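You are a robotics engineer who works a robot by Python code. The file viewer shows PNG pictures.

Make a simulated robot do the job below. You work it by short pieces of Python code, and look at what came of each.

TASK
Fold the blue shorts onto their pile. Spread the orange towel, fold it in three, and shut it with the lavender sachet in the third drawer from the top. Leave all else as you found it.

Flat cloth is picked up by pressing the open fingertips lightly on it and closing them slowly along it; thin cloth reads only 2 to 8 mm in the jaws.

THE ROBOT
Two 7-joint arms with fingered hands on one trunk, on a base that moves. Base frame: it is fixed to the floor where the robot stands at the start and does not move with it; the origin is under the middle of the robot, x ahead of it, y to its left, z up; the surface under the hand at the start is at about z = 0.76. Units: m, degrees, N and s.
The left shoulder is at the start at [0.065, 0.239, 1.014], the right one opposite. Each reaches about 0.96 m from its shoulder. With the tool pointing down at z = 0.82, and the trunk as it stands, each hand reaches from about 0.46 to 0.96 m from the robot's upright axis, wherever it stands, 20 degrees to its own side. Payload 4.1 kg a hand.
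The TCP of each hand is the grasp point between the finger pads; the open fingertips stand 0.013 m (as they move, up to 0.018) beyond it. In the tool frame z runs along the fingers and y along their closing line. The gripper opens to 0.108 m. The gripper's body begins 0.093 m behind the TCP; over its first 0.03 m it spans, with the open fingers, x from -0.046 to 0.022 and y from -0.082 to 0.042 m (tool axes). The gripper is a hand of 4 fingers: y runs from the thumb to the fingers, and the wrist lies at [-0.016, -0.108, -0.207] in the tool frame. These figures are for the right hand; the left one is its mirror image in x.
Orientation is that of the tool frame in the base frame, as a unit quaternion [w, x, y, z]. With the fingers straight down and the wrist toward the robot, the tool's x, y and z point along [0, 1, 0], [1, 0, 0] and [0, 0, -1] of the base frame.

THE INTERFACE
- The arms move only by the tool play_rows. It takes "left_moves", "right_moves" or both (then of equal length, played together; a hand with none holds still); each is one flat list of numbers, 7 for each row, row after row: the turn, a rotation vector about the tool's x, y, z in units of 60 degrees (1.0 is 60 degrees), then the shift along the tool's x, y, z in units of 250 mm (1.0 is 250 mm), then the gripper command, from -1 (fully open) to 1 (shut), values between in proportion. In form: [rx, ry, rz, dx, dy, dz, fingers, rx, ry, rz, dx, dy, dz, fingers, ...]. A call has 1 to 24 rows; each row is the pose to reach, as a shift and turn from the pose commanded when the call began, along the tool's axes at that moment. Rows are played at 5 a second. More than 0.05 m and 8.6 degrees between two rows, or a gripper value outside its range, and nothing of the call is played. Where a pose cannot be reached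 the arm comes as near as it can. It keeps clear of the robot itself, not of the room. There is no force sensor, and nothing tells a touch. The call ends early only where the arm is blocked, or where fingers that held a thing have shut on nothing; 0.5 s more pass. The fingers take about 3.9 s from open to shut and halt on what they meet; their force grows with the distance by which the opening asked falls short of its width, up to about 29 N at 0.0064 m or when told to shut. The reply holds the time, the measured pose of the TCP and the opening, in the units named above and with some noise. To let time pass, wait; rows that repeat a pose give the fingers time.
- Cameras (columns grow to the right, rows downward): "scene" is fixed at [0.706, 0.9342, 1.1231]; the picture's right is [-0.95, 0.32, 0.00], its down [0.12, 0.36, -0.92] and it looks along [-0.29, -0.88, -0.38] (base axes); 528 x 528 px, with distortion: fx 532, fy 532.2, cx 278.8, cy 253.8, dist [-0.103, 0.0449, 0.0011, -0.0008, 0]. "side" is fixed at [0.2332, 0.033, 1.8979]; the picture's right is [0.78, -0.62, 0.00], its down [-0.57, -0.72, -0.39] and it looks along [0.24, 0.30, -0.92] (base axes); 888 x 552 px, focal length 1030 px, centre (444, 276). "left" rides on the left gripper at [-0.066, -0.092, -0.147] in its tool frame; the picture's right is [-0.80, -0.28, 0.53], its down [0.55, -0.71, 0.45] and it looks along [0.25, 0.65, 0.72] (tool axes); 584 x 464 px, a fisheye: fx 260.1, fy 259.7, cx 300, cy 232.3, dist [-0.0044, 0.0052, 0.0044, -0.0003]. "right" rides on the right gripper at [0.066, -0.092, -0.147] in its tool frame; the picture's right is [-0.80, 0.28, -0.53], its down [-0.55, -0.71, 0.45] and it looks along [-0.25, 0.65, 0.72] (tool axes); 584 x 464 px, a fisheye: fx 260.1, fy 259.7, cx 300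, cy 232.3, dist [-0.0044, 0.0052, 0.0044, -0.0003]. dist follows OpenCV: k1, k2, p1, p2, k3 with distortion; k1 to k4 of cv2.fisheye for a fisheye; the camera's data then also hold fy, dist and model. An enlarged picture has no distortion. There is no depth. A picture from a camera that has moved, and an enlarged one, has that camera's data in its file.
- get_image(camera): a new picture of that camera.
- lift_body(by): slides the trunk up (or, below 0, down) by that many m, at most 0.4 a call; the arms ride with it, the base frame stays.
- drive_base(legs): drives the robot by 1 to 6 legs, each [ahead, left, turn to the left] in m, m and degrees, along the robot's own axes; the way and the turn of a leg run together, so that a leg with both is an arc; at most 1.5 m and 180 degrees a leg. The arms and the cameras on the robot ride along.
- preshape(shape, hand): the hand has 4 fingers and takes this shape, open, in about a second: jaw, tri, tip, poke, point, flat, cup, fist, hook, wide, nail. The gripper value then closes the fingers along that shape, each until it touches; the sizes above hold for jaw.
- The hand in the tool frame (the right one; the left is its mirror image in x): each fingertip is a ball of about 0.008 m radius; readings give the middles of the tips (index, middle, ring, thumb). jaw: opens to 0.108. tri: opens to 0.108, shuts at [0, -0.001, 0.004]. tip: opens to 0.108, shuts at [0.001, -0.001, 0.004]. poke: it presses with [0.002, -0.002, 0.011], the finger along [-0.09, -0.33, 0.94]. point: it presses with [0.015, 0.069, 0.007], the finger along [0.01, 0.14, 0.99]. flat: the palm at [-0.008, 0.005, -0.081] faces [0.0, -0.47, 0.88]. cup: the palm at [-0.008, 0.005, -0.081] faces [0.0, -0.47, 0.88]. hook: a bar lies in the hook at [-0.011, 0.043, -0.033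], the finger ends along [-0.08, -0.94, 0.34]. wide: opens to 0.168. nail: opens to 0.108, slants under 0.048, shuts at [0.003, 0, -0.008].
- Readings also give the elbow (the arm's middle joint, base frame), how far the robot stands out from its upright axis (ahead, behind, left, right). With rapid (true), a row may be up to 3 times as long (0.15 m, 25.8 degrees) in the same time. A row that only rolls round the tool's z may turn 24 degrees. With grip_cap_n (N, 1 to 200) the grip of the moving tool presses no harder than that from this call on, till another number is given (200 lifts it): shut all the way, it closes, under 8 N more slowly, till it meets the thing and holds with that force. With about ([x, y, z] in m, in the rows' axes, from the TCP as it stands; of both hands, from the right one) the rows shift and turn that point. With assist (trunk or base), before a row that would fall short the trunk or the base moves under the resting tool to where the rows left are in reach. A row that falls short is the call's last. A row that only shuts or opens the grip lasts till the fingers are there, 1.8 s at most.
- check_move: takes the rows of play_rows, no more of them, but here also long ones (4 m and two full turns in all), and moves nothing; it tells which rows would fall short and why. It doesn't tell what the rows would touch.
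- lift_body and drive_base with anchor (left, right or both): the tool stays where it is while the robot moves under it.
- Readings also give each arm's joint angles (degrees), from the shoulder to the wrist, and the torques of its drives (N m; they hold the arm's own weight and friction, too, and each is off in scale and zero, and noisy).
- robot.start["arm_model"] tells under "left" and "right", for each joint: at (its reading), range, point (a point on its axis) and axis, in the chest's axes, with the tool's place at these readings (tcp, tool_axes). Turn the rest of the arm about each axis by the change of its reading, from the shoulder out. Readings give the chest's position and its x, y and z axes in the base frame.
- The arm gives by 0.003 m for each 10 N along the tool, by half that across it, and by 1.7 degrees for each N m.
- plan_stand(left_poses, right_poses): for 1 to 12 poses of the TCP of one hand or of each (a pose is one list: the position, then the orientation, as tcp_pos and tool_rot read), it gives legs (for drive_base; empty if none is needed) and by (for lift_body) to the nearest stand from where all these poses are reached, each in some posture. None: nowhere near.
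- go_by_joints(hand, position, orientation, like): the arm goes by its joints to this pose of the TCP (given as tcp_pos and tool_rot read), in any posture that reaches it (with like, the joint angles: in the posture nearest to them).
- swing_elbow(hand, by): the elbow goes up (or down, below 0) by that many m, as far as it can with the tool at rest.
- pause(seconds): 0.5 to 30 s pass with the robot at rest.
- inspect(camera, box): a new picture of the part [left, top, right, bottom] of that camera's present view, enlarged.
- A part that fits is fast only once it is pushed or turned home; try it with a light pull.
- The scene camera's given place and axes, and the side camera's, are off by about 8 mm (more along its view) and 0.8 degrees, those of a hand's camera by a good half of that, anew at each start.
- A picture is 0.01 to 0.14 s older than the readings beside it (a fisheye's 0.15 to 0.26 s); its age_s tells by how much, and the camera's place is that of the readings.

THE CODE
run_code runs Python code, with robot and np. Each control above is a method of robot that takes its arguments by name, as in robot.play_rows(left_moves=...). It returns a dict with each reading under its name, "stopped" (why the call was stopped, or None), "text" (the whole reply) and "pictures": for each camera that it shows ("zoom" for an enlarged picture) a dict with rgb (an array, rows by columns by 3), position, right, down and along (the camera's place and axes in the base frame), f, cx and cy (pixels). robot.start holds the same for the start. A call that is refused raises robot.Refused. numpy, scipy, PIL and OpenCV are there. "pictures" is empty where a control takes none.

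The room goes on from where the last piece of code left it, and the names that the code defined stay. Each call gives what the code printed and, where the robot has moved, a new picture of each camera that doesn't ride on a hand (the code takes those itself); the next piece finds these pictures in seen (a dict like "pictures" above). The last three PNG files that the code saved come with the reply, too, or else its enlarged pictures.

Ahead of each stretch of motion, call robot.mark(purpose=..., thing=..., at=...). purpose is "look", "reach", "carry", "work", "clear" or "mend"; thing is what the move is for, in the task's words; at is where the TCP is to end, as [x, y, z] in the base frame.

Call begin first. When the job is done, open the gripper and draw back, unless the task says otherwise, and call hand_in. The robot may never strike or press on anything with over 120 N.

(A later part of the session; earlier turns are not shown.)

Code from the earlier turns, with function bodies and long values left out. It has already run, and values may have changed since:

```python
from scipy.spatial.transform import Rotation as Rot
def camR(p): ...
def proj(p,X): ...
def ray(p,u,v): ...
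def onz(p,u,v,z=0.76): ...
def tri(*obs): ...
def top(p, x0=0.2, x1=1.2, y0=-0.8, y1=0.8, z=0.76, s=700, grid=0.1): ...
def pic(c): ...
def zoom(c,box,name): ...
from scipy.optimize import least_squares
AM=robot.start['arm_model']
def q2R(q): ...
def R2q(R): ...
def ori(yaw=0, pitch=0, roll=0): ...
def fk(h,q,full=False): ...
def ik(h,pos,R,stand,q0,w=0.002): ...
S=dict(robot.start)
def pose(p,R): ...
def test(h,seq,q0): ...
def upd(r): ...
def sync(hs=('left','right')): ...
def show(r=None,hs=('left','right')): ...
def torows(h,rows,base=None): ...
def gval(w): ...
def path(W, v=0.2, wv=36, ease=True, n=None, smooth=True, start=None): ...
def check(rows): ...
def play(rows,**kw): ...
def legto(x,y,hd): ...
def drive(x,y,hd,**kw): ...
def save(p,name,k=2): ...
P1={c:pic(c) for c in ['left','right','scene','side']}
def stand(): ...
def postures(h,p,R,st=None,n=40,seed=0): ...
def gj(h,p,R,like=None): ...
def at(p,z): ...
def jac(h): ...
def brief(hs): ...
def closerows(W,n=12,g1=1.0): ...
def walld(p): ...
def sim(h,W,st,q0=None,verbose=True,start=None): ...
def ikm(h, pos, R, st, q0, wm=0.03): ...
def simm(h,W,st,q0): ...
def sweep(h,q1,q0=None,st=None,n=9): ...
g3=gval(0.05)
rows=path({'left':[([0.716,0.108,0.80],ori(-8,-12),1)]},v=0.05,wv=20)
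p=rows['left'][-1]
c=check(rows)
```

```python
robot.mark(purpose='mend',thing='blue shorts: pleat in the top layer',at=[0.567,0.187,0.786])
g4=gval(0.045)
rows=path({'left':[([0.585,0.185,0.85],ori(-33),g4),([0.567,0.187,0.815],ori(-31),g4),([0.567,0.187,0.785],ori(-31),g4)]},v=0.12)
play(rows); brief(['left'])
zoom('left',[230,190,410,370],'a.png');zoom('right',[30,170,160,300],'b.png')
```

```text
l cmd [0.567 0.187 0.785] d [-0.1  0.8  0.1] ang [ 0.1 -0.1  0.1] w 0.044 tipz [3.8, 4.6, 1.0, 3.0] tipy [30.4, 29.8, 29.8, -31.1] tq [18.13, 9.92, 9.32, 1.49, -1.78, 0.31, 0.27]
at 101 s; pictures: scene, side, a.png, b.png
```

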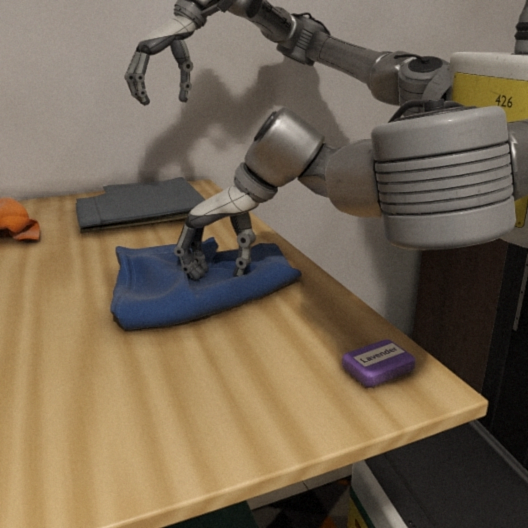

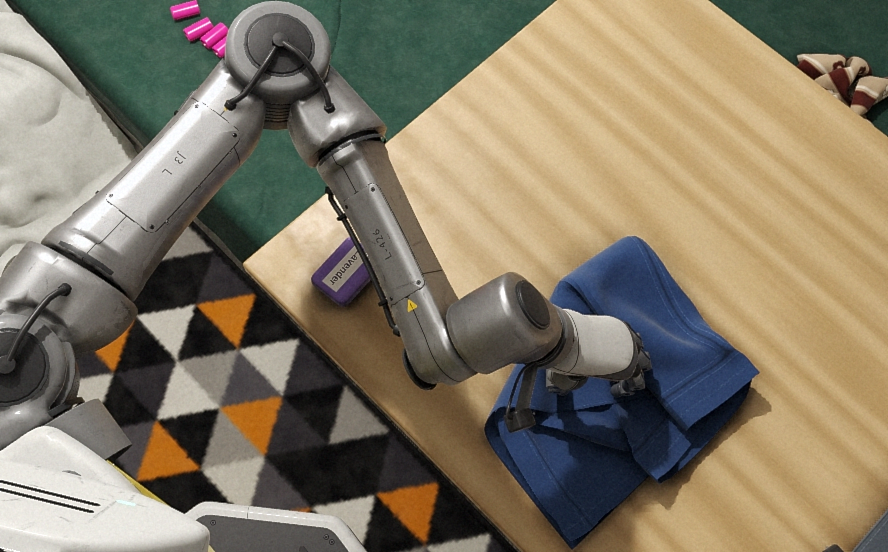

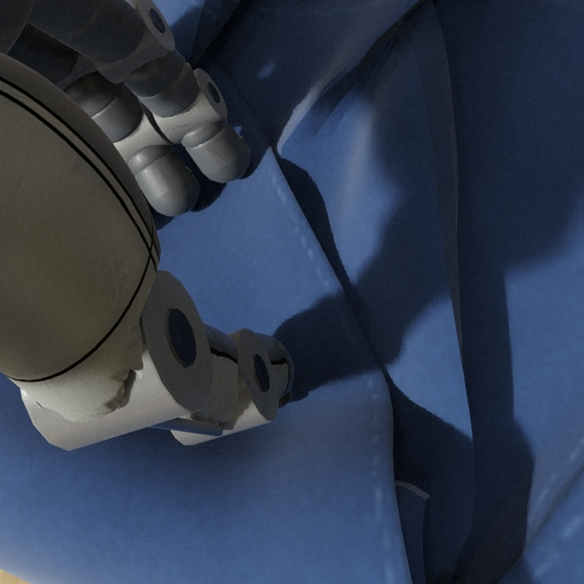

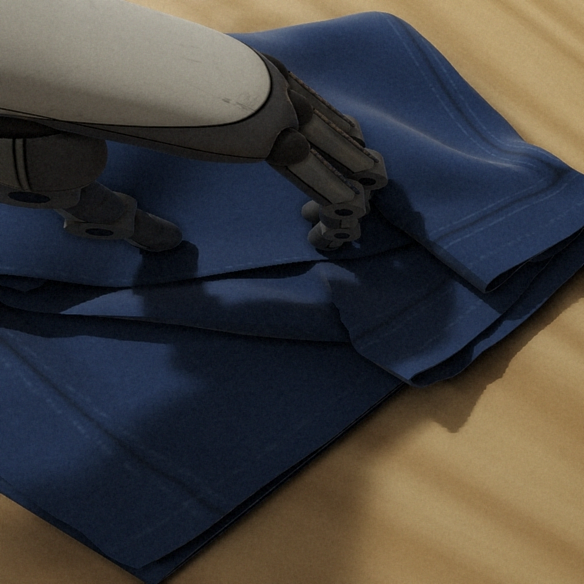

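```python
play({'left':[(np.array([0.567-0.001*min(i,10),0.187+0.0006*min(i,10),0.7825]),ori(-31),g4+(1-g4)*min(1,(i+1)/9)) for i in range(11)]}); brief(['left'])
zoom('left',[230,190,410,370],'a.png')
if S['left_grip_width']>0.002:
    robot.mark(purpose='mend',thing='blue shorts: pleat in the top layer',at=[0.49,0.235,0.815])
    rows=path({'left':[([0.545,0.195,0.808],ori(-35),1),([0.51,0.215,0.82],ori(-48),1),([0.49,0.24,0.81],ori(-60),1)]},v=0.06,wv=20)
    c=check(rows)
    if 'short' not in c['text']:
        play(rows); brief(['left'])
        zoom('right',[20,170,160,310],'b.png');save(pic('left'),'c.png')
```

```text
l cmd [0.557  0.193  0.7825] d [0.3 0.5 0.8] ang [ 0.1 -0.1  0.2] w 0.0 tipz [4.6, 5.4, 0.2, 5.6] tipy [4.2, 2.3, 1.3, -6.9] tq [18.06, 8.21, 8.58, 1.53, -1.17, 0.16, 0.24]
at 104 s; pictures: scene, side, a.png
```

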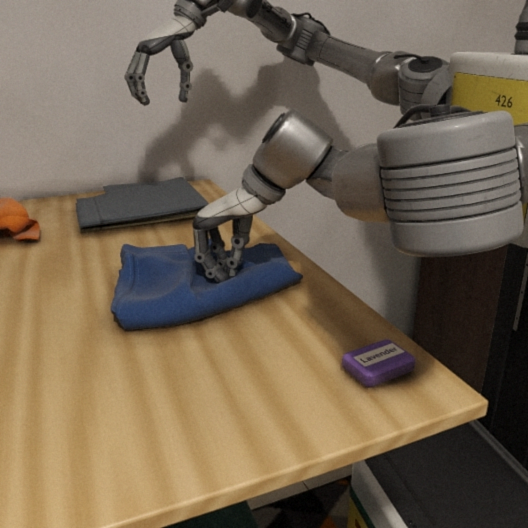

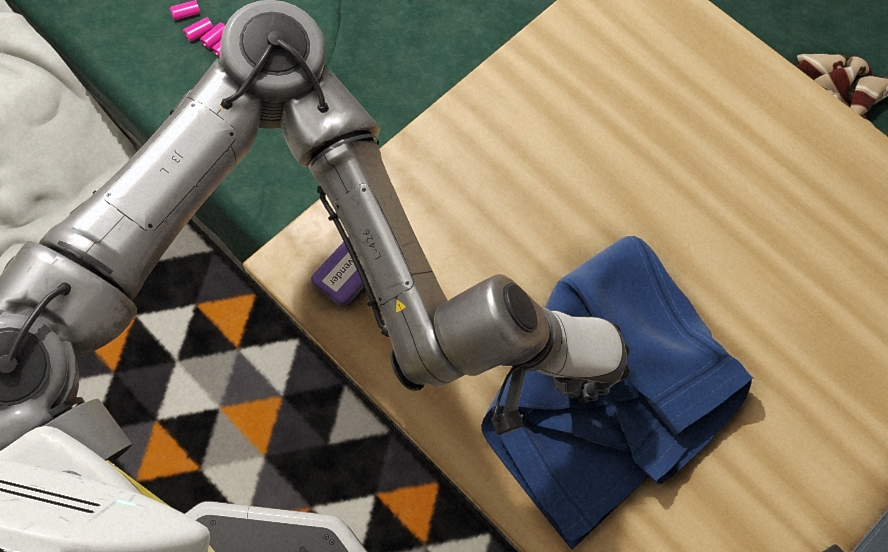

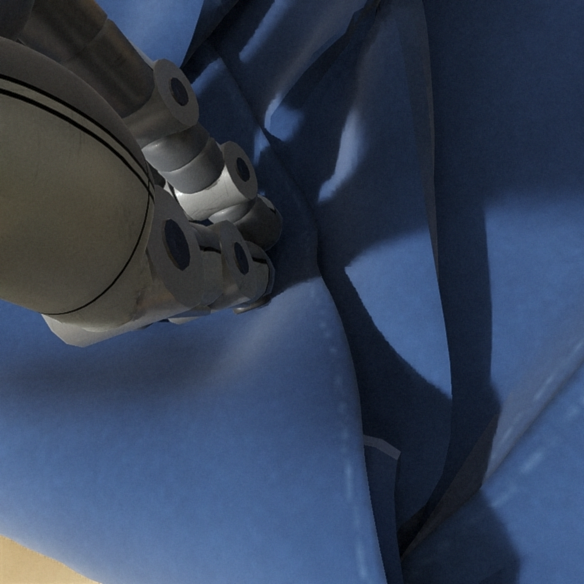

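```python
robot.mark(purpose='mend',thing='blue shorts: pleat in the top layer',at=[0.555,0.193,0.78])
g5=gval(0.062)
rows={'left':[(np.array([0.557,0.193,0.7825+min(i+1,3)*0.005]),ori(-31,min(i,3)),1+(g5-1)*max(0,min(1,(i)/10))) for i in range(12)]}
rows['left']+=[(np.array([0.556,0.193,z]),ori(-31,3),g5) for z in [0.791,0.785,0.781,0.780]]
play(rows); brief(['left'])
zoom('left',[230,190,410,370],'a.png');zoom('right',[30,170,160,300],'b.png')
```

```text
l cmd [0.556 0.193 0.78 ] d [-0.3  0.3  1.8] ang [ 0.1 -0.1  0.1] w 0.0603 tipz [4.2, 4.3, 0.3, 3.0] tipy [37.7, 39.2, 38.9, -37.0] tq [15.61, 8.22, 6.74, 1.46, -0.65, -0.04, 0.23]
at 109 s; pictures: scene, side, a.png, b.png
```

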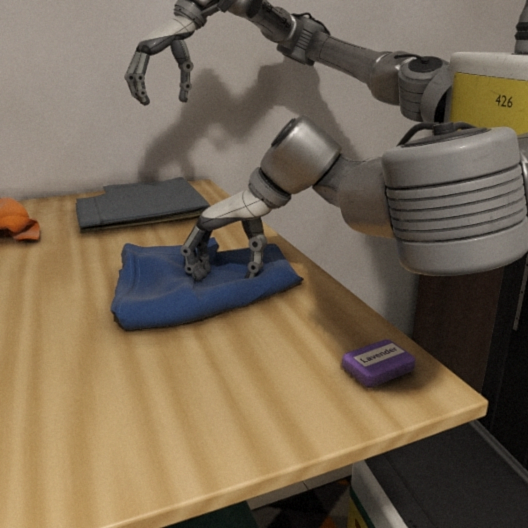

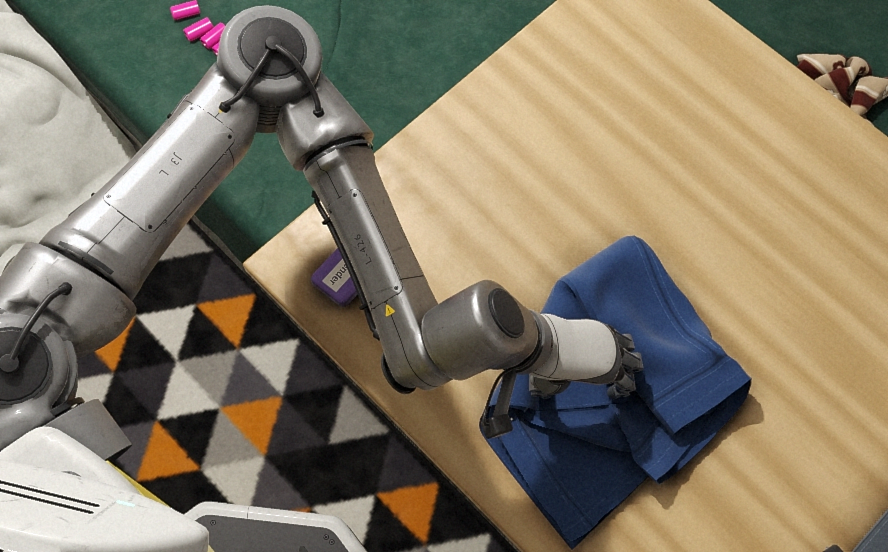

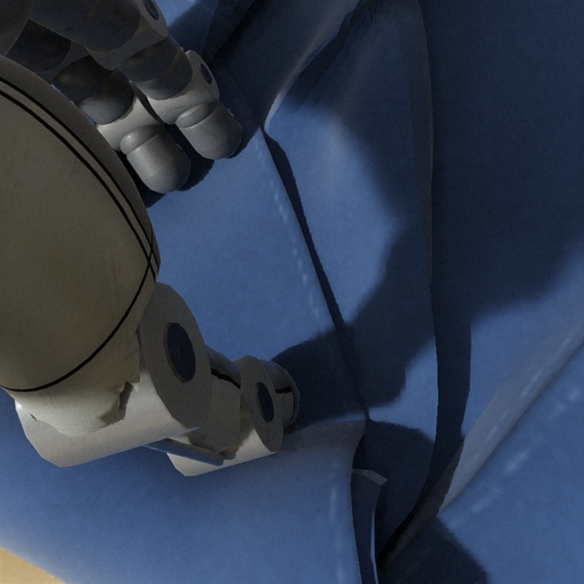

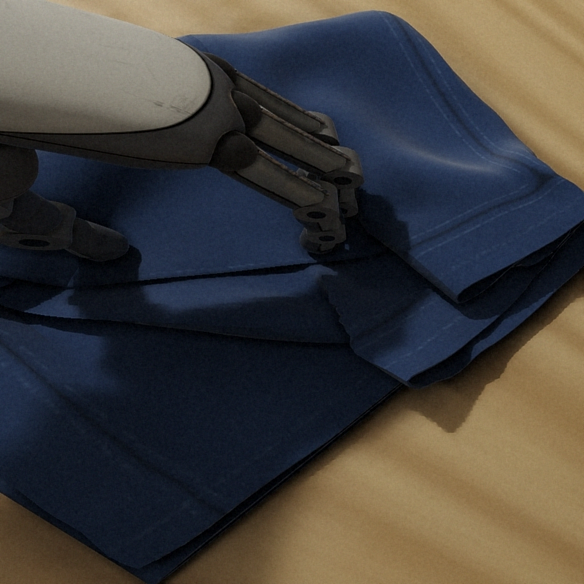

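```python
play(closerows({'left':None},n=13)); brief(['left'])
zoom('left',[230,190,410,370],'a.png')
if S['left_grip_width']>0.002:
    robot.mark(purpose='mend',thing='blue shorts: pleat in the top layer',at=[0.49,0.235,0.815])
    rows=path({'left':[([0.545,0.197,0.808],ori(-35),1),([0.51,0.215,0.822],ori(-48),1),([0.492,0.238,0.815],ori(-60),1)]},v=0.06,wv=20)
    c=check(rows)
    if 'short' not in c['text']:
        play(rows); brief(['left'])
        zoom('right',[20,170,160,310],'b.png');save(pic('left'),'c.png')
```

```text
l cmd [0.556 0.193 0.78 ] d [0.1 0.5 0.7] ang [-0.1 -0.1  0.1] w 0.0092 tipz [4.2, 3.7, 0.3, -0.9] tipy [13.7, 13.1, 8.3, -1.5] tq [17.1, 8.55, 8.74, 2.08, -1.17, 0.12, 0.3]
12 rows: every row is in reach
left fingertips at the last pose, as now bent (base frame): [[0.492, 0.222, 0.81], [0.507, 0.232, 0.81], [0.52, 0.246, 0.814], [0.489, 0.238, 0.815]]
l cmd [0.492 0.238 0.815] d [ 0.1  0.3 -1.3] ang [-0.1  0.2  0.1] w 0.0032 tipz [4.4, 4.0, 1.1, 0.1] tipy [13.1, 10.7, 4.6, 0.5] tq [16.57, 8.6, 8.81, 1.13, -1.67, 0.83, 0.29]
at 118 s; pictures: scene, side, a.png, b.png, c.png
```

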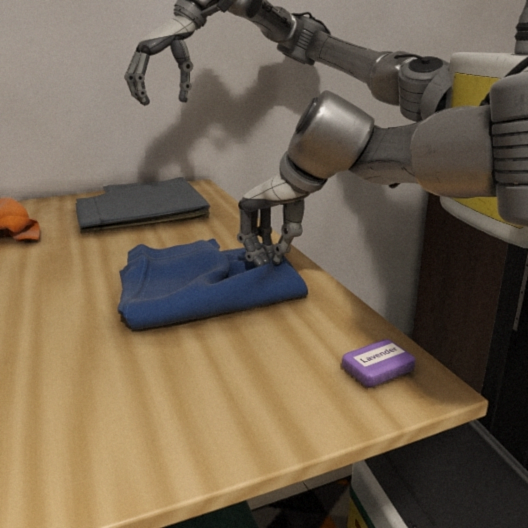

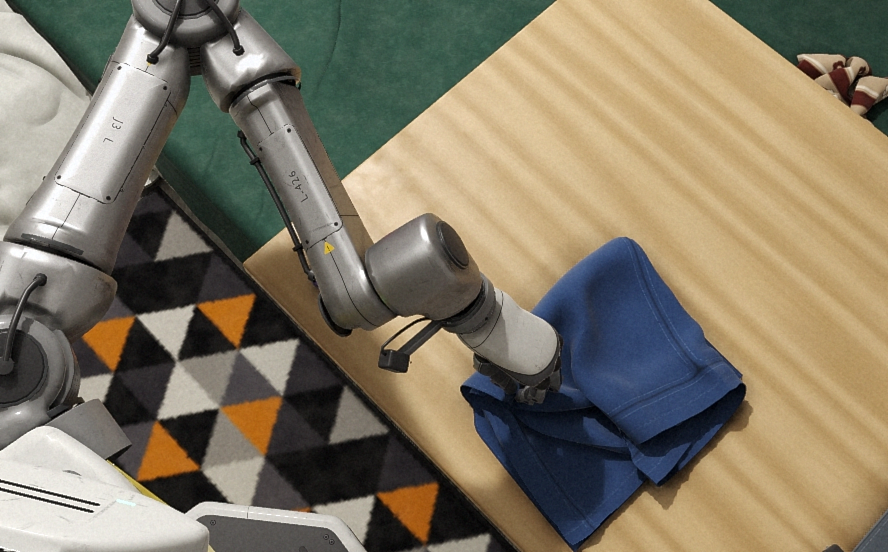

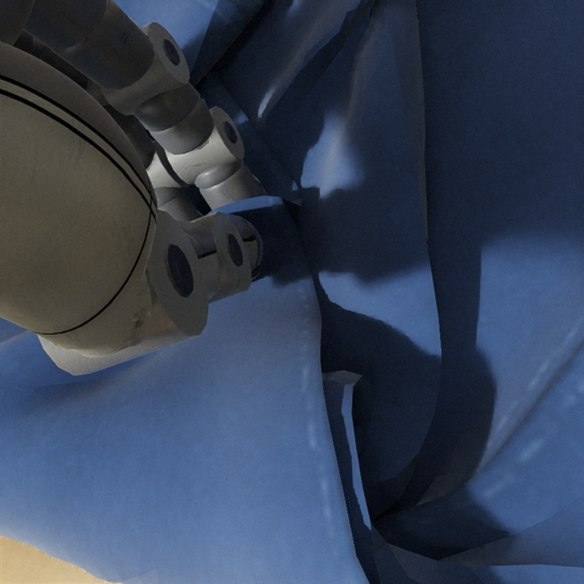

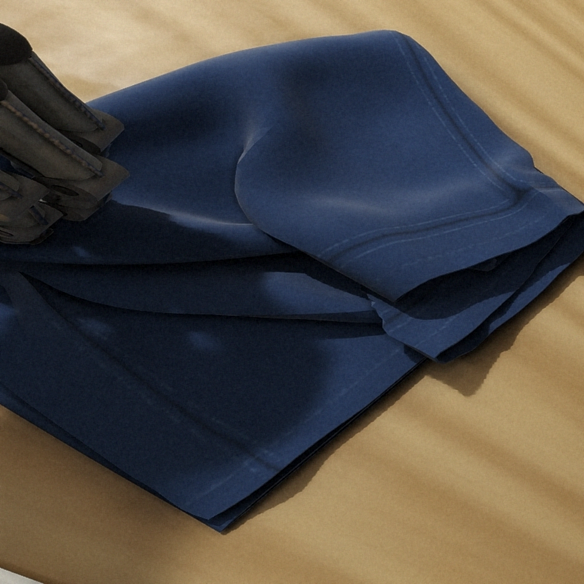

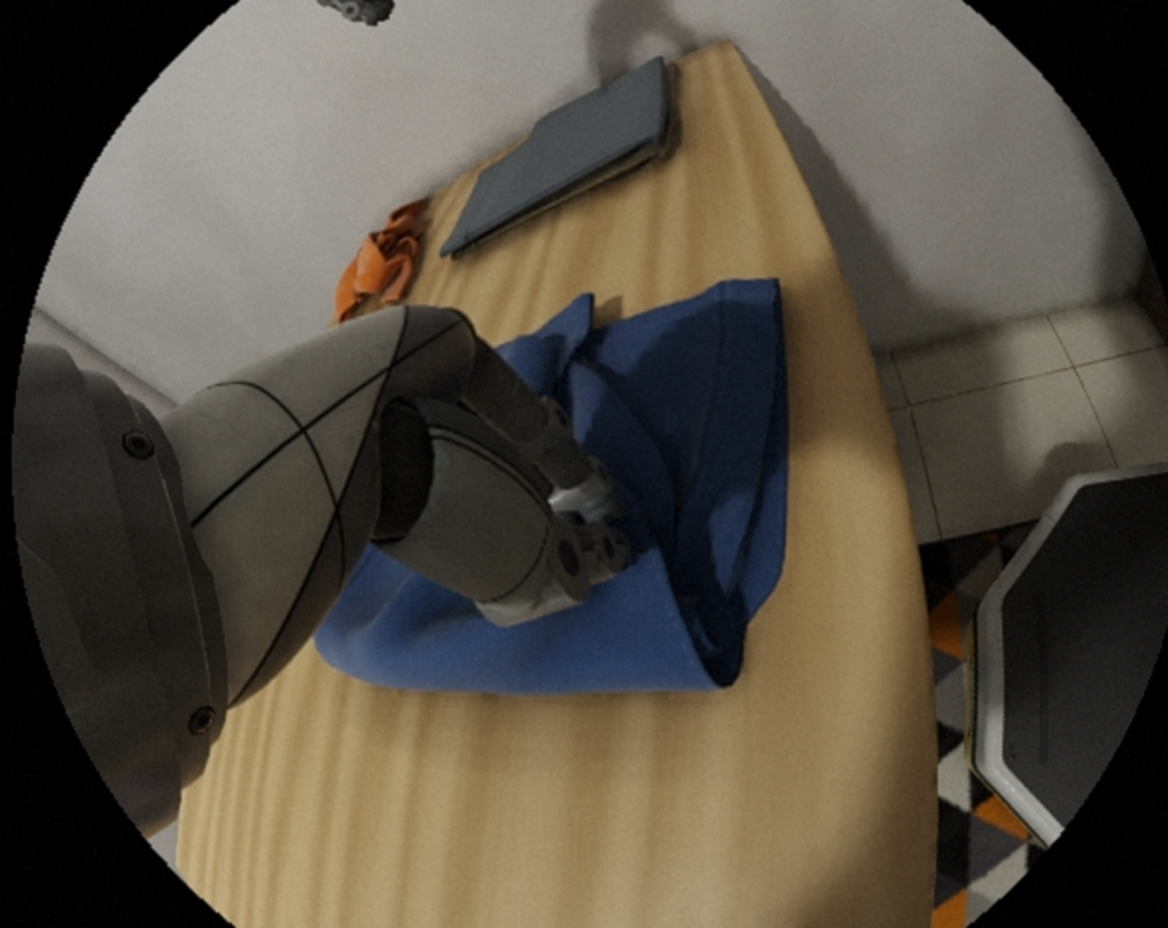

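```python
robot.mark(purpose='clear',thing='blue shorts',at=[0.56,0.34,0.92])
rows=path({'left':[([0.487,0.236,0.80],ori(-62),1)]},v=0.05,wv=20)
p=rows['left'][-1]
rows['left']+=[(p[0],p[1],1+(gval(0.035)-1)*min(1,(i+1)/5)) for i in range(6)]
rows['left']+=path({'left':[([0.487,0.24,0.83],ori(-62),gval(0.045)),([0.55,0.33,0.91],ori(-80,0),gval(0.07))]},v=0.12,start={'left':rows['left'][-1]})['left']
c=check(rows)
if 'short' not in c['text']:
    play(rows); brief(['left'])
    P8={c:pic(c) for c in ['left','right','side','scene']}
    zoom('scene',[90,200,330,360],'a.png');zb=zoom('right',[30,170,160,300],'b.png');top(P8['side'],x0=0.40,x1=0.78,y0=0.0,y1=0.40,z=0.78,s=2000,grid=0.025).save('c.png')
```

```text
19 rows: every row is in reach
left fingertips at the last pose, as now bent (base frame): [[0.546, 0.316, 0.904], [0.562, 0.321, 0.905], [0.578, 0.33, 0.908], [0.547, 0.33, 0.909]]
l cmd [0.55 0.33 0.91] d [-0.4  0.9 -1. ] ang [-0.4  0.2 -0.1] w 0.068 tipz [4.4, 3.5, 0.0, 2.9] tipy [42.6, 42.1, 41.9, -42.0] tq [17.63, 8.1, 9.01, -0.8, -1.15, 0.92, 0.28]
at 124 s; pictures: scene, side, a.png, b.png, c.png
```

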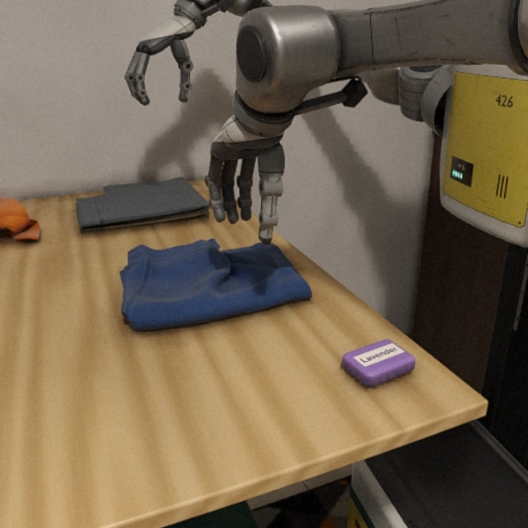

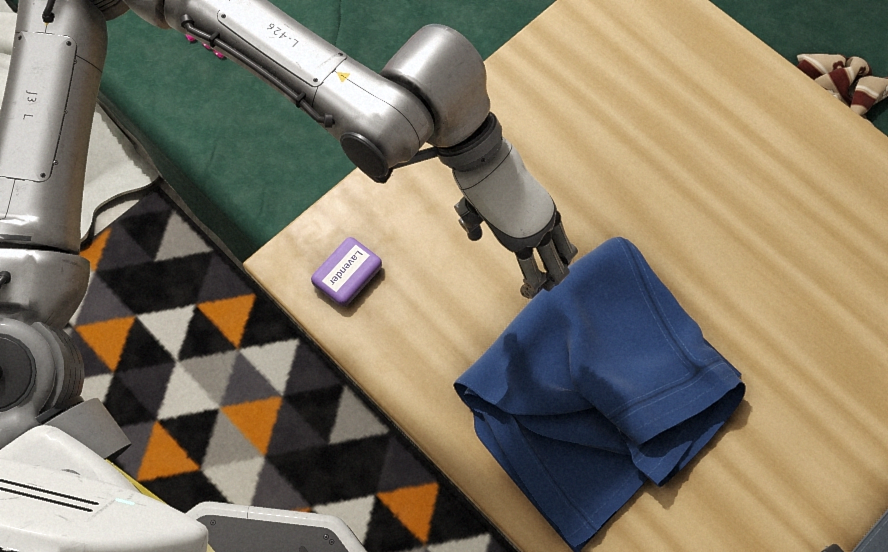

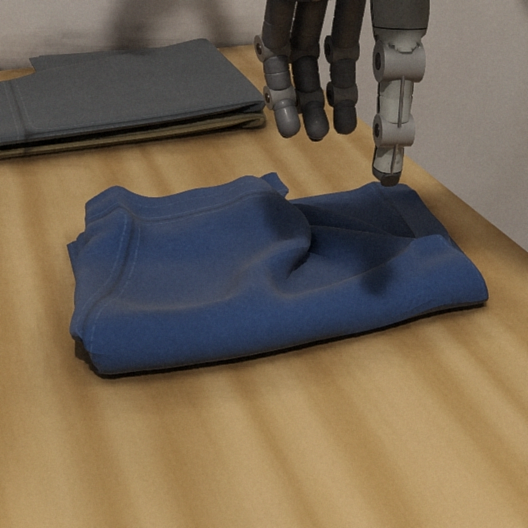

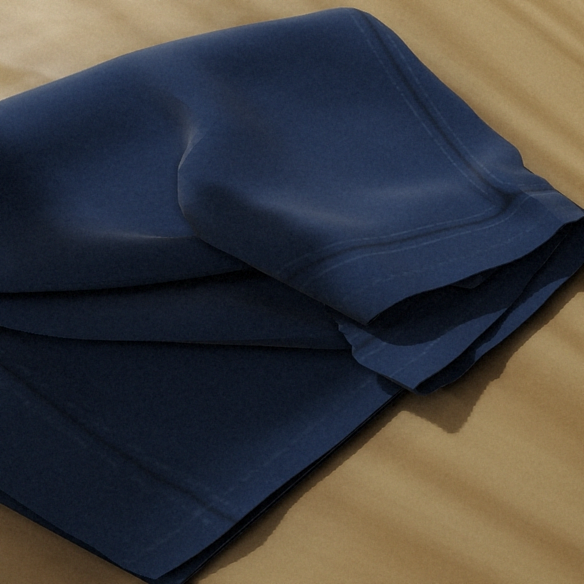

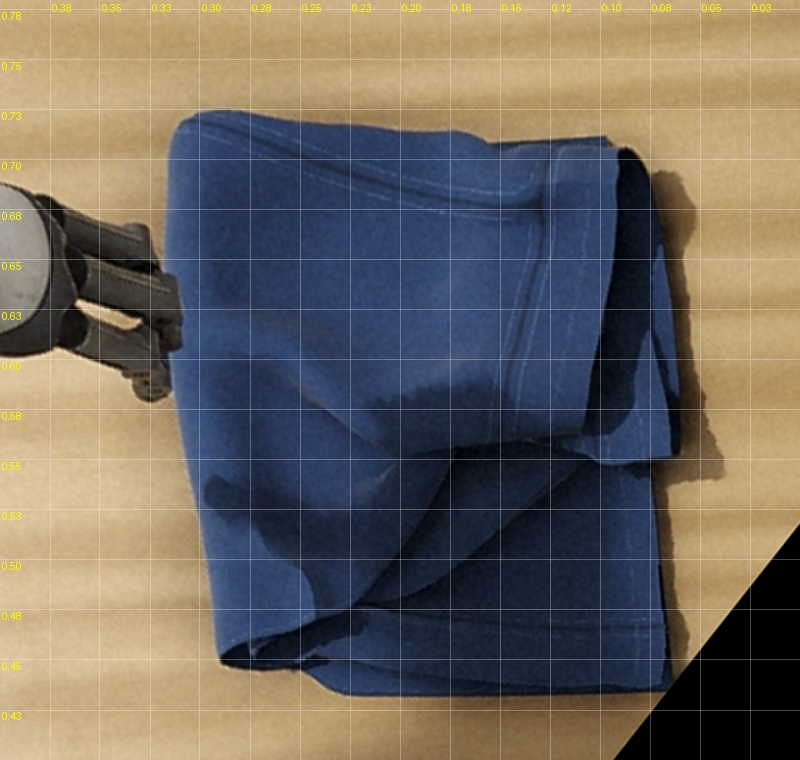

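```python
def ike(h,pos,R,st,q0,elb=None,we=0.05,wm=0.03):
    x,y,hd,cz=st
    Rb=Rot.from_euler('z',hd,degrees=True).as_matrix(); pc=np.array([x,y,cz])+Rb@np.array([0.004,-0.003,0])
    p=Rb.T@(np.array(pos)-pc)+np.array([-0.003,0,-0.004]); Rt=Rb.T@R.as_matrix()
    lo,hi=np.array(AM[h]['range']).T; q0=np.clip(q0,lo+1.1,hi-1.1)
    def f(q):
        a,b,pts=fk(h,q,True); m=np.minimum(q-lo,hi-q)
        return np.r_[(a-p)*10,Rot.from_matrix(b@Rt.T).as_rotvec()*2,0.002*np.radians(q-q0),wm*np.exp(-m/12),(we*(pts[3]-np.array(elb)) if elb is not None else [])]
    s=least_squares(f,q0,bounds=(lo+1,hi-1),x_scale=50); a,b,pts=fk(h,s.x,True)
    return s.x,np.linalg.norm(a-p),np.degrees(np.linalg.norm(Rot.from_matrix(b@Rt.T).as_rotvec())),[Rb@k+pc for k in pts]
def rep(h,p,R,st,q0,elb=None,**k):
    q,e,ea,pts=ike(h,p,R,st,q0,elb,**k); lo,hi=np.array(AM[h]['range']).T
    print(' ',h[0],np.round(p,2),'q',q.round(0),'marg',round(np.minimum(q-lo,hi-q).min()),'err',round(e,3),'elb',pts[3].round(2),'wr',pts[5].round(2),'wall',round(walld(pts[3]),2),round(walld(pts[5]),2)); return q
ED=[0.15,-0.25,-0.4]
for st in [(0.02,0.55,-22,1.22),(0.05,0.62,-35,1.22),(0.05,0.62,-35,1.12)]:
    print(st)
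    q=rep('right',[0.48,0.265,0.78],ori(-85,4),st,[40,20,-10,90,0,-90,120],ED)
    q=rep('right',[0.48,0.265,0.78],ori(-85,4),st,[40,20,-10,90,90,-90,120],ED)
    q=rep('right',[0.48,0.265,0.78],ori(-85,4),st,[100,20,-100,90,120,-70,150])
    q=rep('left',[0.685,0.285,0.78],ori(-88,4),st,S['left_joint angles'])
for st in [(0.04,0.08,-12,1.22),(0.04,0.08,-12,1.32)]:
    print(st)
    q=[40,20,-10,90,30,-90,40];ql=S['left_joint angles']
    for a,b,pt in [(0.77,1.04,0),(0.65,0.93,10),(0.55,0.825,20)]:
        q=rep('right',[a,-0.34,b],ori(0,pt),st,q,ED)
        ql=rep('left',[a-0.02,-0.14,b],ori(-10,pt),st,ql)
```

```text
(0.02, 0.55, -22, 1.22)
  r [0.48 0.26 0.78] q [  13.  -14.  -28.   90.  -48. -107.   83.] marg 8 err 0.0 elb [0.14 0.37 0.87] wr [0.45 0.39 0.97] wall 0.88 0.86
  r [0.48 0.26 0.78] q [  66.   28.  -98.  110.   50. -109.  166.] marg 6 err 0.0 elb [0.31 0.1  1.09] wr [0.45 0.39 0.97] wall 0.59 0.86
  r [0.48 0.26 0.78] q [  67.   28.  -99.  110.   51. -108.  166.] marg 6 err 0.0 elb [0.31 0.1  1.1 ] wr [0.45 0.39 0.97] wall 0.59 0.86
  l [0.68 0.28 0.78] q [ 70.  30. -89.  74.  88. -26. -11.] marg 53 err 0.0 elb [0.56 0.69 1.12] wr [0.69 0.41 0.97] wall 1.15 0.86
(0.05, 0.62, -35, 1.22)
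  r [0.48 0.26 0.78] q [  17.  -11.  -36.   88.  -40. -104.   81.] marg 11 err 0.0 elb [0.13 0.39 0.87] wr [0.45 0.39 0.97] wall 0.9 0.86
  r [0.48 0.26 0.78] q [  69.   23. -100.  106.   45. -104.  155.] marg 11 err 0.0 elb [0.26 0.14 1.1 ] wr [0.45 0.39 0.97] wall 0.63 0.86
  r [0.48 0.26 0.78] q [  73.   23. -104.  106.   48. -101.  158.] marg 14 err 0.0 elb [0.27 0.14 1.12] wr [0.45 0.39 0.97] wall 0.63 0.86
  l [0.68 0.28 0.78] q [ 60.  40. -81.  85.  63. -30.  11.] marg 59 err 0.0 elb [0.62 0.73 1.09] wr [0.69 0.41 0.97] wall 1.18 0.86
(0.05, 0.62, -35, 1.12)
  r [0.48 0.26 0.78] q [  21.  -18.  -28.   96.  -49. -111.   66.] marg 4 err 0.0 elb [0.17 0.42 0.79] wr [0.45 0.39 0.97] wall 0.93 0.86
  r [0.48 0.26 0.78] q [  83.   28. -100.  117.   59. -104.  160.] marg 11 err 0.0 elb [0.28 0.12 1.1 ] wr [0.45 0.39 0.97] wall 0.62 0.86
  r [0.48 0.26 0.78] q [  86.   28. -103.  117.   61. -101.  162.] marg 10 err 0.0 elb [0.28 0.13 1.12] wr [0.45 0.39 0.97] wall 0.62 0.86
  l [0.68 0.28 0.78] q [ 68.  47. -81.  95.  68. -35.  16.] marg 49 err 0.0 elb [0.64 0.74 1.06] wr [0.69 0.41 0.97] wall 1.19 0.86
(0.04, 0.08, -12, 1.22)
  r [ 0.77 -0.34  1.04] q [ 54.  21.  -3.  79.  26. -93.   5.] marg 22 err 0.0 elb [ 0.38 -0.31  1.05] wr [ 0.66 -0.36  1.24] wall 0.18 0.1
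  l [ 0.75 -0.14  1.04] q [ 99.  25. -94.  85.  64. -69.  92.] marg 46 err 0.0 elb [0.55 0.22 1.3 ] wr [ 0.64 -0.1   1.24] wall 0.69 0.35
  r [ 0.65 -0.34  0.93] q [ 26.  13.   4. 109.  18. -87.  -1.] marg 28 err 0.0 elb [ 0.25 -0.27  0.9 ] wr [ 0.5  -0.36  1.11] wall 0.23 0.12
  l [ 0.63 -0.14  0.93] q [  94.   20. -106.  106.   39.  -79.  124.] marg 36 err 0.0 elb [0.55 0.21 1.25] wr [ 0.49 -0.1   1.11] wall 0.67 0.38
  r [ 0.55 -0.34  0.82] q [  2.   6.   7. 119.  21. -66. -13.] marg 25 err 0.0 elb [ 0.1  -0.22  0.84] wr [ 0.37 -0.36  0.98] wall 0.3 0.13
  l [ 0.53 -0.14  0.82] q [  85.    6. -119.  107.   25.  -95.  143.] marg 20 err 0.0 elb [0.52 0.14 1.16] wr [ 0.36 -0.09  0.98] wall 0.61 0.39
(0.04, 0.08, -12, 1.32)
  r [ 0.77 -0.34  1.04] q [ 47.  15.  -0.  76.  19. -84.  -0.] marg 31 err 0.0 elb [ 0.36 -0.28  1.1 ] wr [ 0.66 -0.36  1.24] wall 0.21 0.1
  l [ 0.75 -0.14  1.04] q [ 87.  21. -93.  81.  52. -68.  93.] marg 44 err 0.0 elb [0.56 0.22 1.31] wr [ 0.64 -0.1   1.24] wall 0.68 0.35
  r [ 0.65 -0.34  0.93] q [ 20.   9.   3. 101.  16. -73.  -6.] marg 32 err 0.0 elb [ 0.21 -0.25  0.98] wr [ 0.5  -0.36  1.11] wall 0.26 0.12
  l [ 0.63 -0.14  0.93] q [  78.   16. -105.   96.   27.  -80.  120.] marg 35 err 0.0 elb [0.54 0.21 1.24] wr [ 0.49 -0.1   1.11] wall 0.68 0.38
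  r [ 0.55 -0.34  0.82] q [ -2.   6.   4. 106.  23. -50. -19.] marg 29 err 0.0 elb [ 0.07 -0.21  0.94] wr [ 0.37 -0.36  0.98] wall 0.31 0.13
  l [ 0.53 -0.14  0.82] q [ 35.   5. -86.  84. -22. -87.  99.] marg 28 err 0.0 elb [0.38 0.24 1.  ] wr [ 0.36 -0.09  0.98] wall 0.73 0.39
at 124 s; pictures: none, as the robot has not moved
```

```python
top(P1['left'],x0=-0.7,x1=0.7,y0=0.0,y1=1.6,z=0.0,s=500,grid=0.2).save('a.png')
top(P8['left'],x0=-0.9,x1=0.7,y0=-0.7,y1=1.2,z=0.0,s=500,grid=0.2).save('b.png')
save(P8['left'],'c.png')
for st in [(0.05,0.62,-35,1.25),(0.03,0.66,-35,1.25),(0.0,0.62,-30,1.28)]:
    print(st)
    q=rep('right',[0.485,0.265,0.78],ori(-80,3),st,[17,-11,-36,88,-40,-104,81],ED)
    q=rep('right',[0.485,0.265,0.88],ori(-80,0),st,q,ED)
    q=rep('right',[0.50,0.22,1.08],ori(-60,0),st,q,ED)
    q=rep('left',[0.685,0.285,0.78],ori(-90,3),st,S['left_joint angles'])
```

```text
(0.05, 0.62, -35, 1.25)
  r [0.48 0.26 0.78] q [  17.   -6.  -40.   87.  -34. -100.   83.] marg 15 err 0.0 elb [0.12 0.37 0.89] wr [0.45 0.38 0.98] wall 0.88 0.86
  r [0.48 0.26 0.88] q [  20.  -15.  -29.   96.  -41. -109.   66.] marg 6 err 0.0 elb [0.16 0.41 0.91] wr [0.45 0.37 1.08] wall 0.92 0.85
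  r [0.5  0.22 1.08] q [  42.  -22.   -8.  107.  -42. -114.   25.] marg 1 err 0.007 elb [0.27 0.4  0.99] wr [0.42 0.31 1.27] wall 0.9 0.79
  l [0.68 0.28 0.78] q [ 60.  38. -84.  80.  69. -27.   5.] marg 61 err 0.0 elb [0.62 0.71 1.11] wr [0.7  0.41 0.98] wall 1.17 0.85
(0.03, 0.66, -35, 1.25)
  r [0.48 0.26 0.78] q [ 22.  -4. -37.  83. -29. -98.  83.] marg 17 err 0.0 elb [0.12 0.38 0.9 ] wr [0.45 0.38 0.98] wall 0.89 0.86
  r [0.48 0.26 0.88] q [  25.  -12.  -25.   92.  -36. -107.   66.] marg 8 err 0.0 elb [0.16 0.42 0.92] wr [0.45 0.37 1.08] wall 0.93 0.85
  r [0.5  0.22 1.08] q [  47.  -20.   -1.  101.  -39. -114.   24.] marg 1 err 0.0 elb [0.27 0.42 1.01] wr [0.43 0.31 1.28] wall 0.91 0.79
  l [0.68 0.28 0.78] q [ 67.  31. -90.  68.  85. -24.  -6.] marg 54 err 0.0 elb [0.59 0.69 1.13] wr [0.7  0.41 0.98] wall 1.15 0.85
(0.0, 0.62, -30, 1.28)
  r [0.48 0.26 0.78] q [ 22.  -3. -39.  78. -28. -98.  91.] marg 17 err 0.0 elb [0.12 0.35 0.94] wr [0.45 0.38 0.98] wall 0.86 0.86
  r [0.48 0.26 0.88] q [  24.  -12.  -26.   88.  -36. -106.   73.] marg 9 err 0.0 elb [0.14 0.39 0.95] wr [0.45 0.37 1.08] wall 0.9 0.85
  r [0.5  0.22 1.08] q [  43.  -19.   -4.  101.  -40. -113.   30.] marg 2 err 0.0 elb [0.24 0.4  1.02] wr [0.43 0.31 1.28] wall 0.89 0.79
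  l [0.68 0.28 0.78] q [ 64.  23. -83.  53. 100. -30. -31.] marg 46 err 0.0 elb [0.53 0.66 1.13] wr [0.7  0.41 0.98] wall 1.13 0.85
at 124 s; pictures: a.png, b.png, c.png
```

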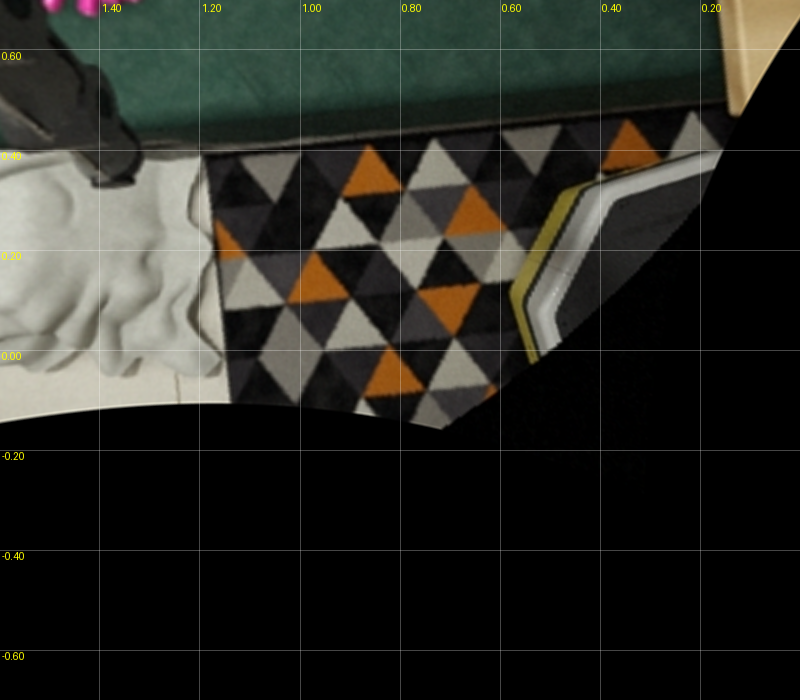

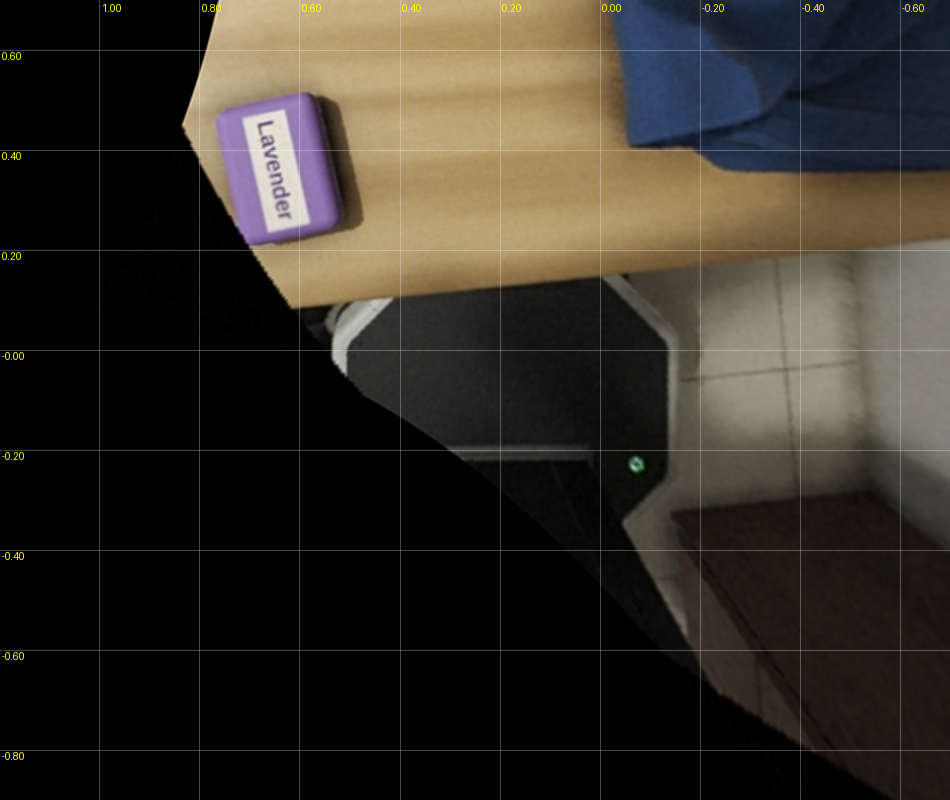

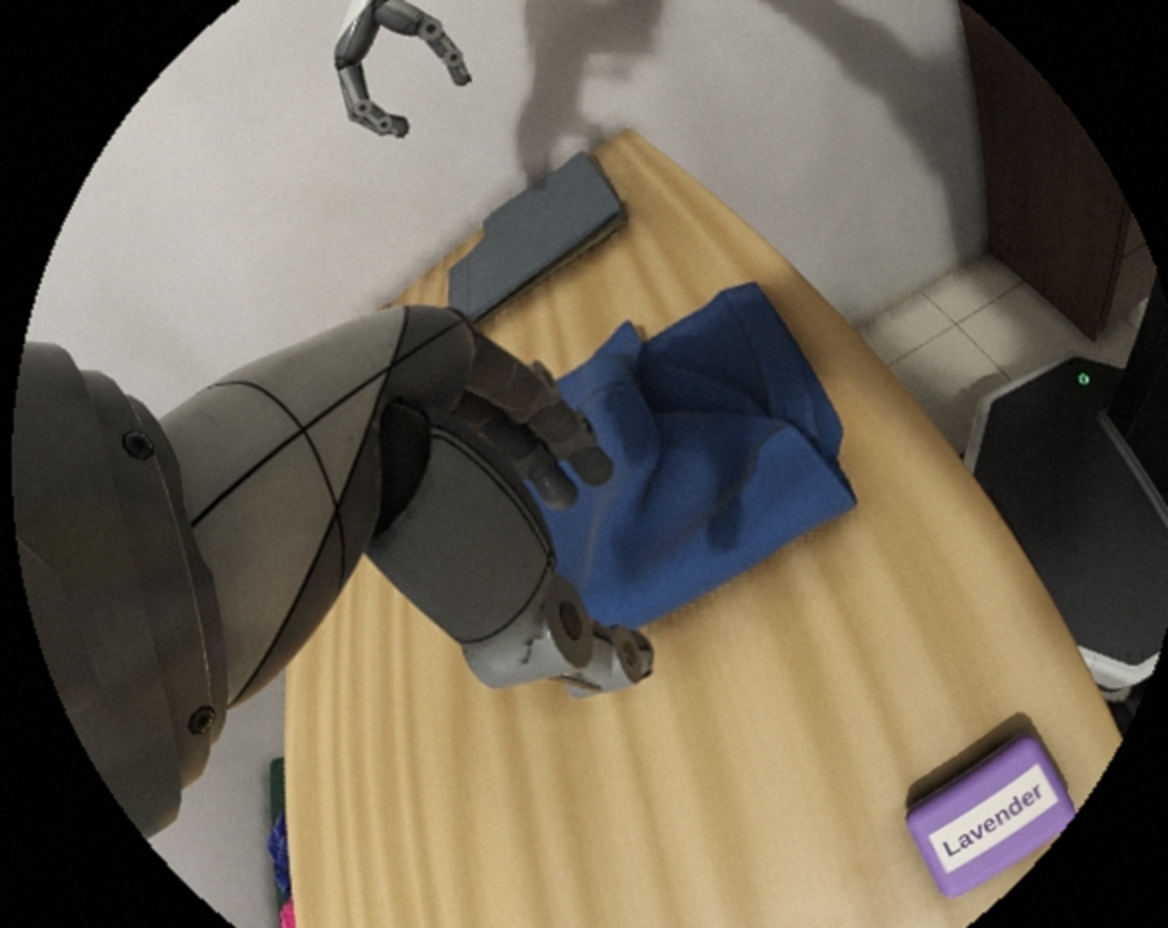

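```python
def lift(by,**kw):
    r=robot.lift_body(by=float(by),**kw); upd(r); sync()
    if r['stopped']: print('STOPPED',r['stopped'])
    return r
robot.mark(purpose='reach',thing='folded blue shorts, cross fold',at=[0.485,0.265,0.78])
lift(0.23); drive(0.04,0.64,-35); show()
q=rep('right',[0.485,0.27,0.86],ori(-80,3),stand(),[17,-11,-36,88,-40,-104,81],ED); sweep('right',q); qpick=q
P9={c:pic(c) for c in ['left','right']};save(P9['left'],'a.png');save(P9['right'],'b.png')
```

```text
t 130.1 stopped None base [0.0362, 0.6419, -34.9] chest [0.0417, 0.6399, 1.2478]
  left [0.5319 0.4092 1.1394] cmd [0.5319 0.4092 1.1394] dang 0.0 w 0.0697 q [94.4, 68.8, -78.5, 124.7, 110.0, -47.1, -7.5] elb [0.609, 0.845, 1.374]
    tips [[-0.009, 0.0426, 0.0044], [0.0096, 0.0421, 0.0035], [0.028, 0.0433, 0.0005], [0.0062, -0.0425, 0.0029]] tq [16.7, 7.64, 9.49, -1.25, -0.94, 1.07, 0.2]
  right [0.3214 0.0153 1.2504] cmd [0.3214 0.0153 1.2504] dang 0.0 w 0.057 q [72.9, 90.6, -46.5, 122.4, 86.2, -75.1, 45.6] elb [-0.113, 0.036, 1.347]
    tips [[0.0074, 0.0372, 0.0043], [-0.0098, 0.0378, 0.0044], [-0.0271, 0.0381, 0.001], [-0.0043, -0.0376, 0.0029]] tq [13.4, 6.85, 9.82, -1.44, -1.56, 0.75, 0.16]
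  r [0.48 0.27 0.86] q [  21.  -12.  -31.   92.  -39. -106.   70.] marg 9 err 0.0 elb [0.15 0.41 0.91] wr [0.45 0.39 1.06] wall 0.92 0.86
0.0 tcp [0.32 0.03 1.26] wrist [0.22 0.07 1.46] elb [-0.11  0.05  1.36]
0.12 tcp [0.38 0.02 1.21] wrist [0.28 0.07 1.41] elb [-0.04  0.03  1.3 ]
0.25 tcp [0.44 0.02 1.15] wrist [0.33 0.09 1.35] elb [0.02 0.03 1.23]
0.38 tcp [0.48 0.04 1.09] wrist [0.37 0.11 1.29] elb [0.06 0.05 1.16]
0.5 tcp [0.51 0.07 1.03] wrist [0.4  0.15 1.22] elb [0.1  0.09 1.08]
0.62 tcp [0.52 0.1  0.97] wrist [0.42 0.2  1.16] elb [0.12 0.16 1.01]
0.75 tcp [0.52 0.15 0.92] wrist [0.43 0.26 1.11] elb [0.14 0.23 0.96]
0.88 tcp [0.51 0.21 0.88] wrist [0.44 0.32 1.08] elb [0.14 0.32 0.92]
1.0 tcp [0.48 0.28 0.86] wrist [0.44 0.39 1.06] elb [0.15 0.41 0.91]
at 130 s; pictures: scene, side, a.png, b.png
```

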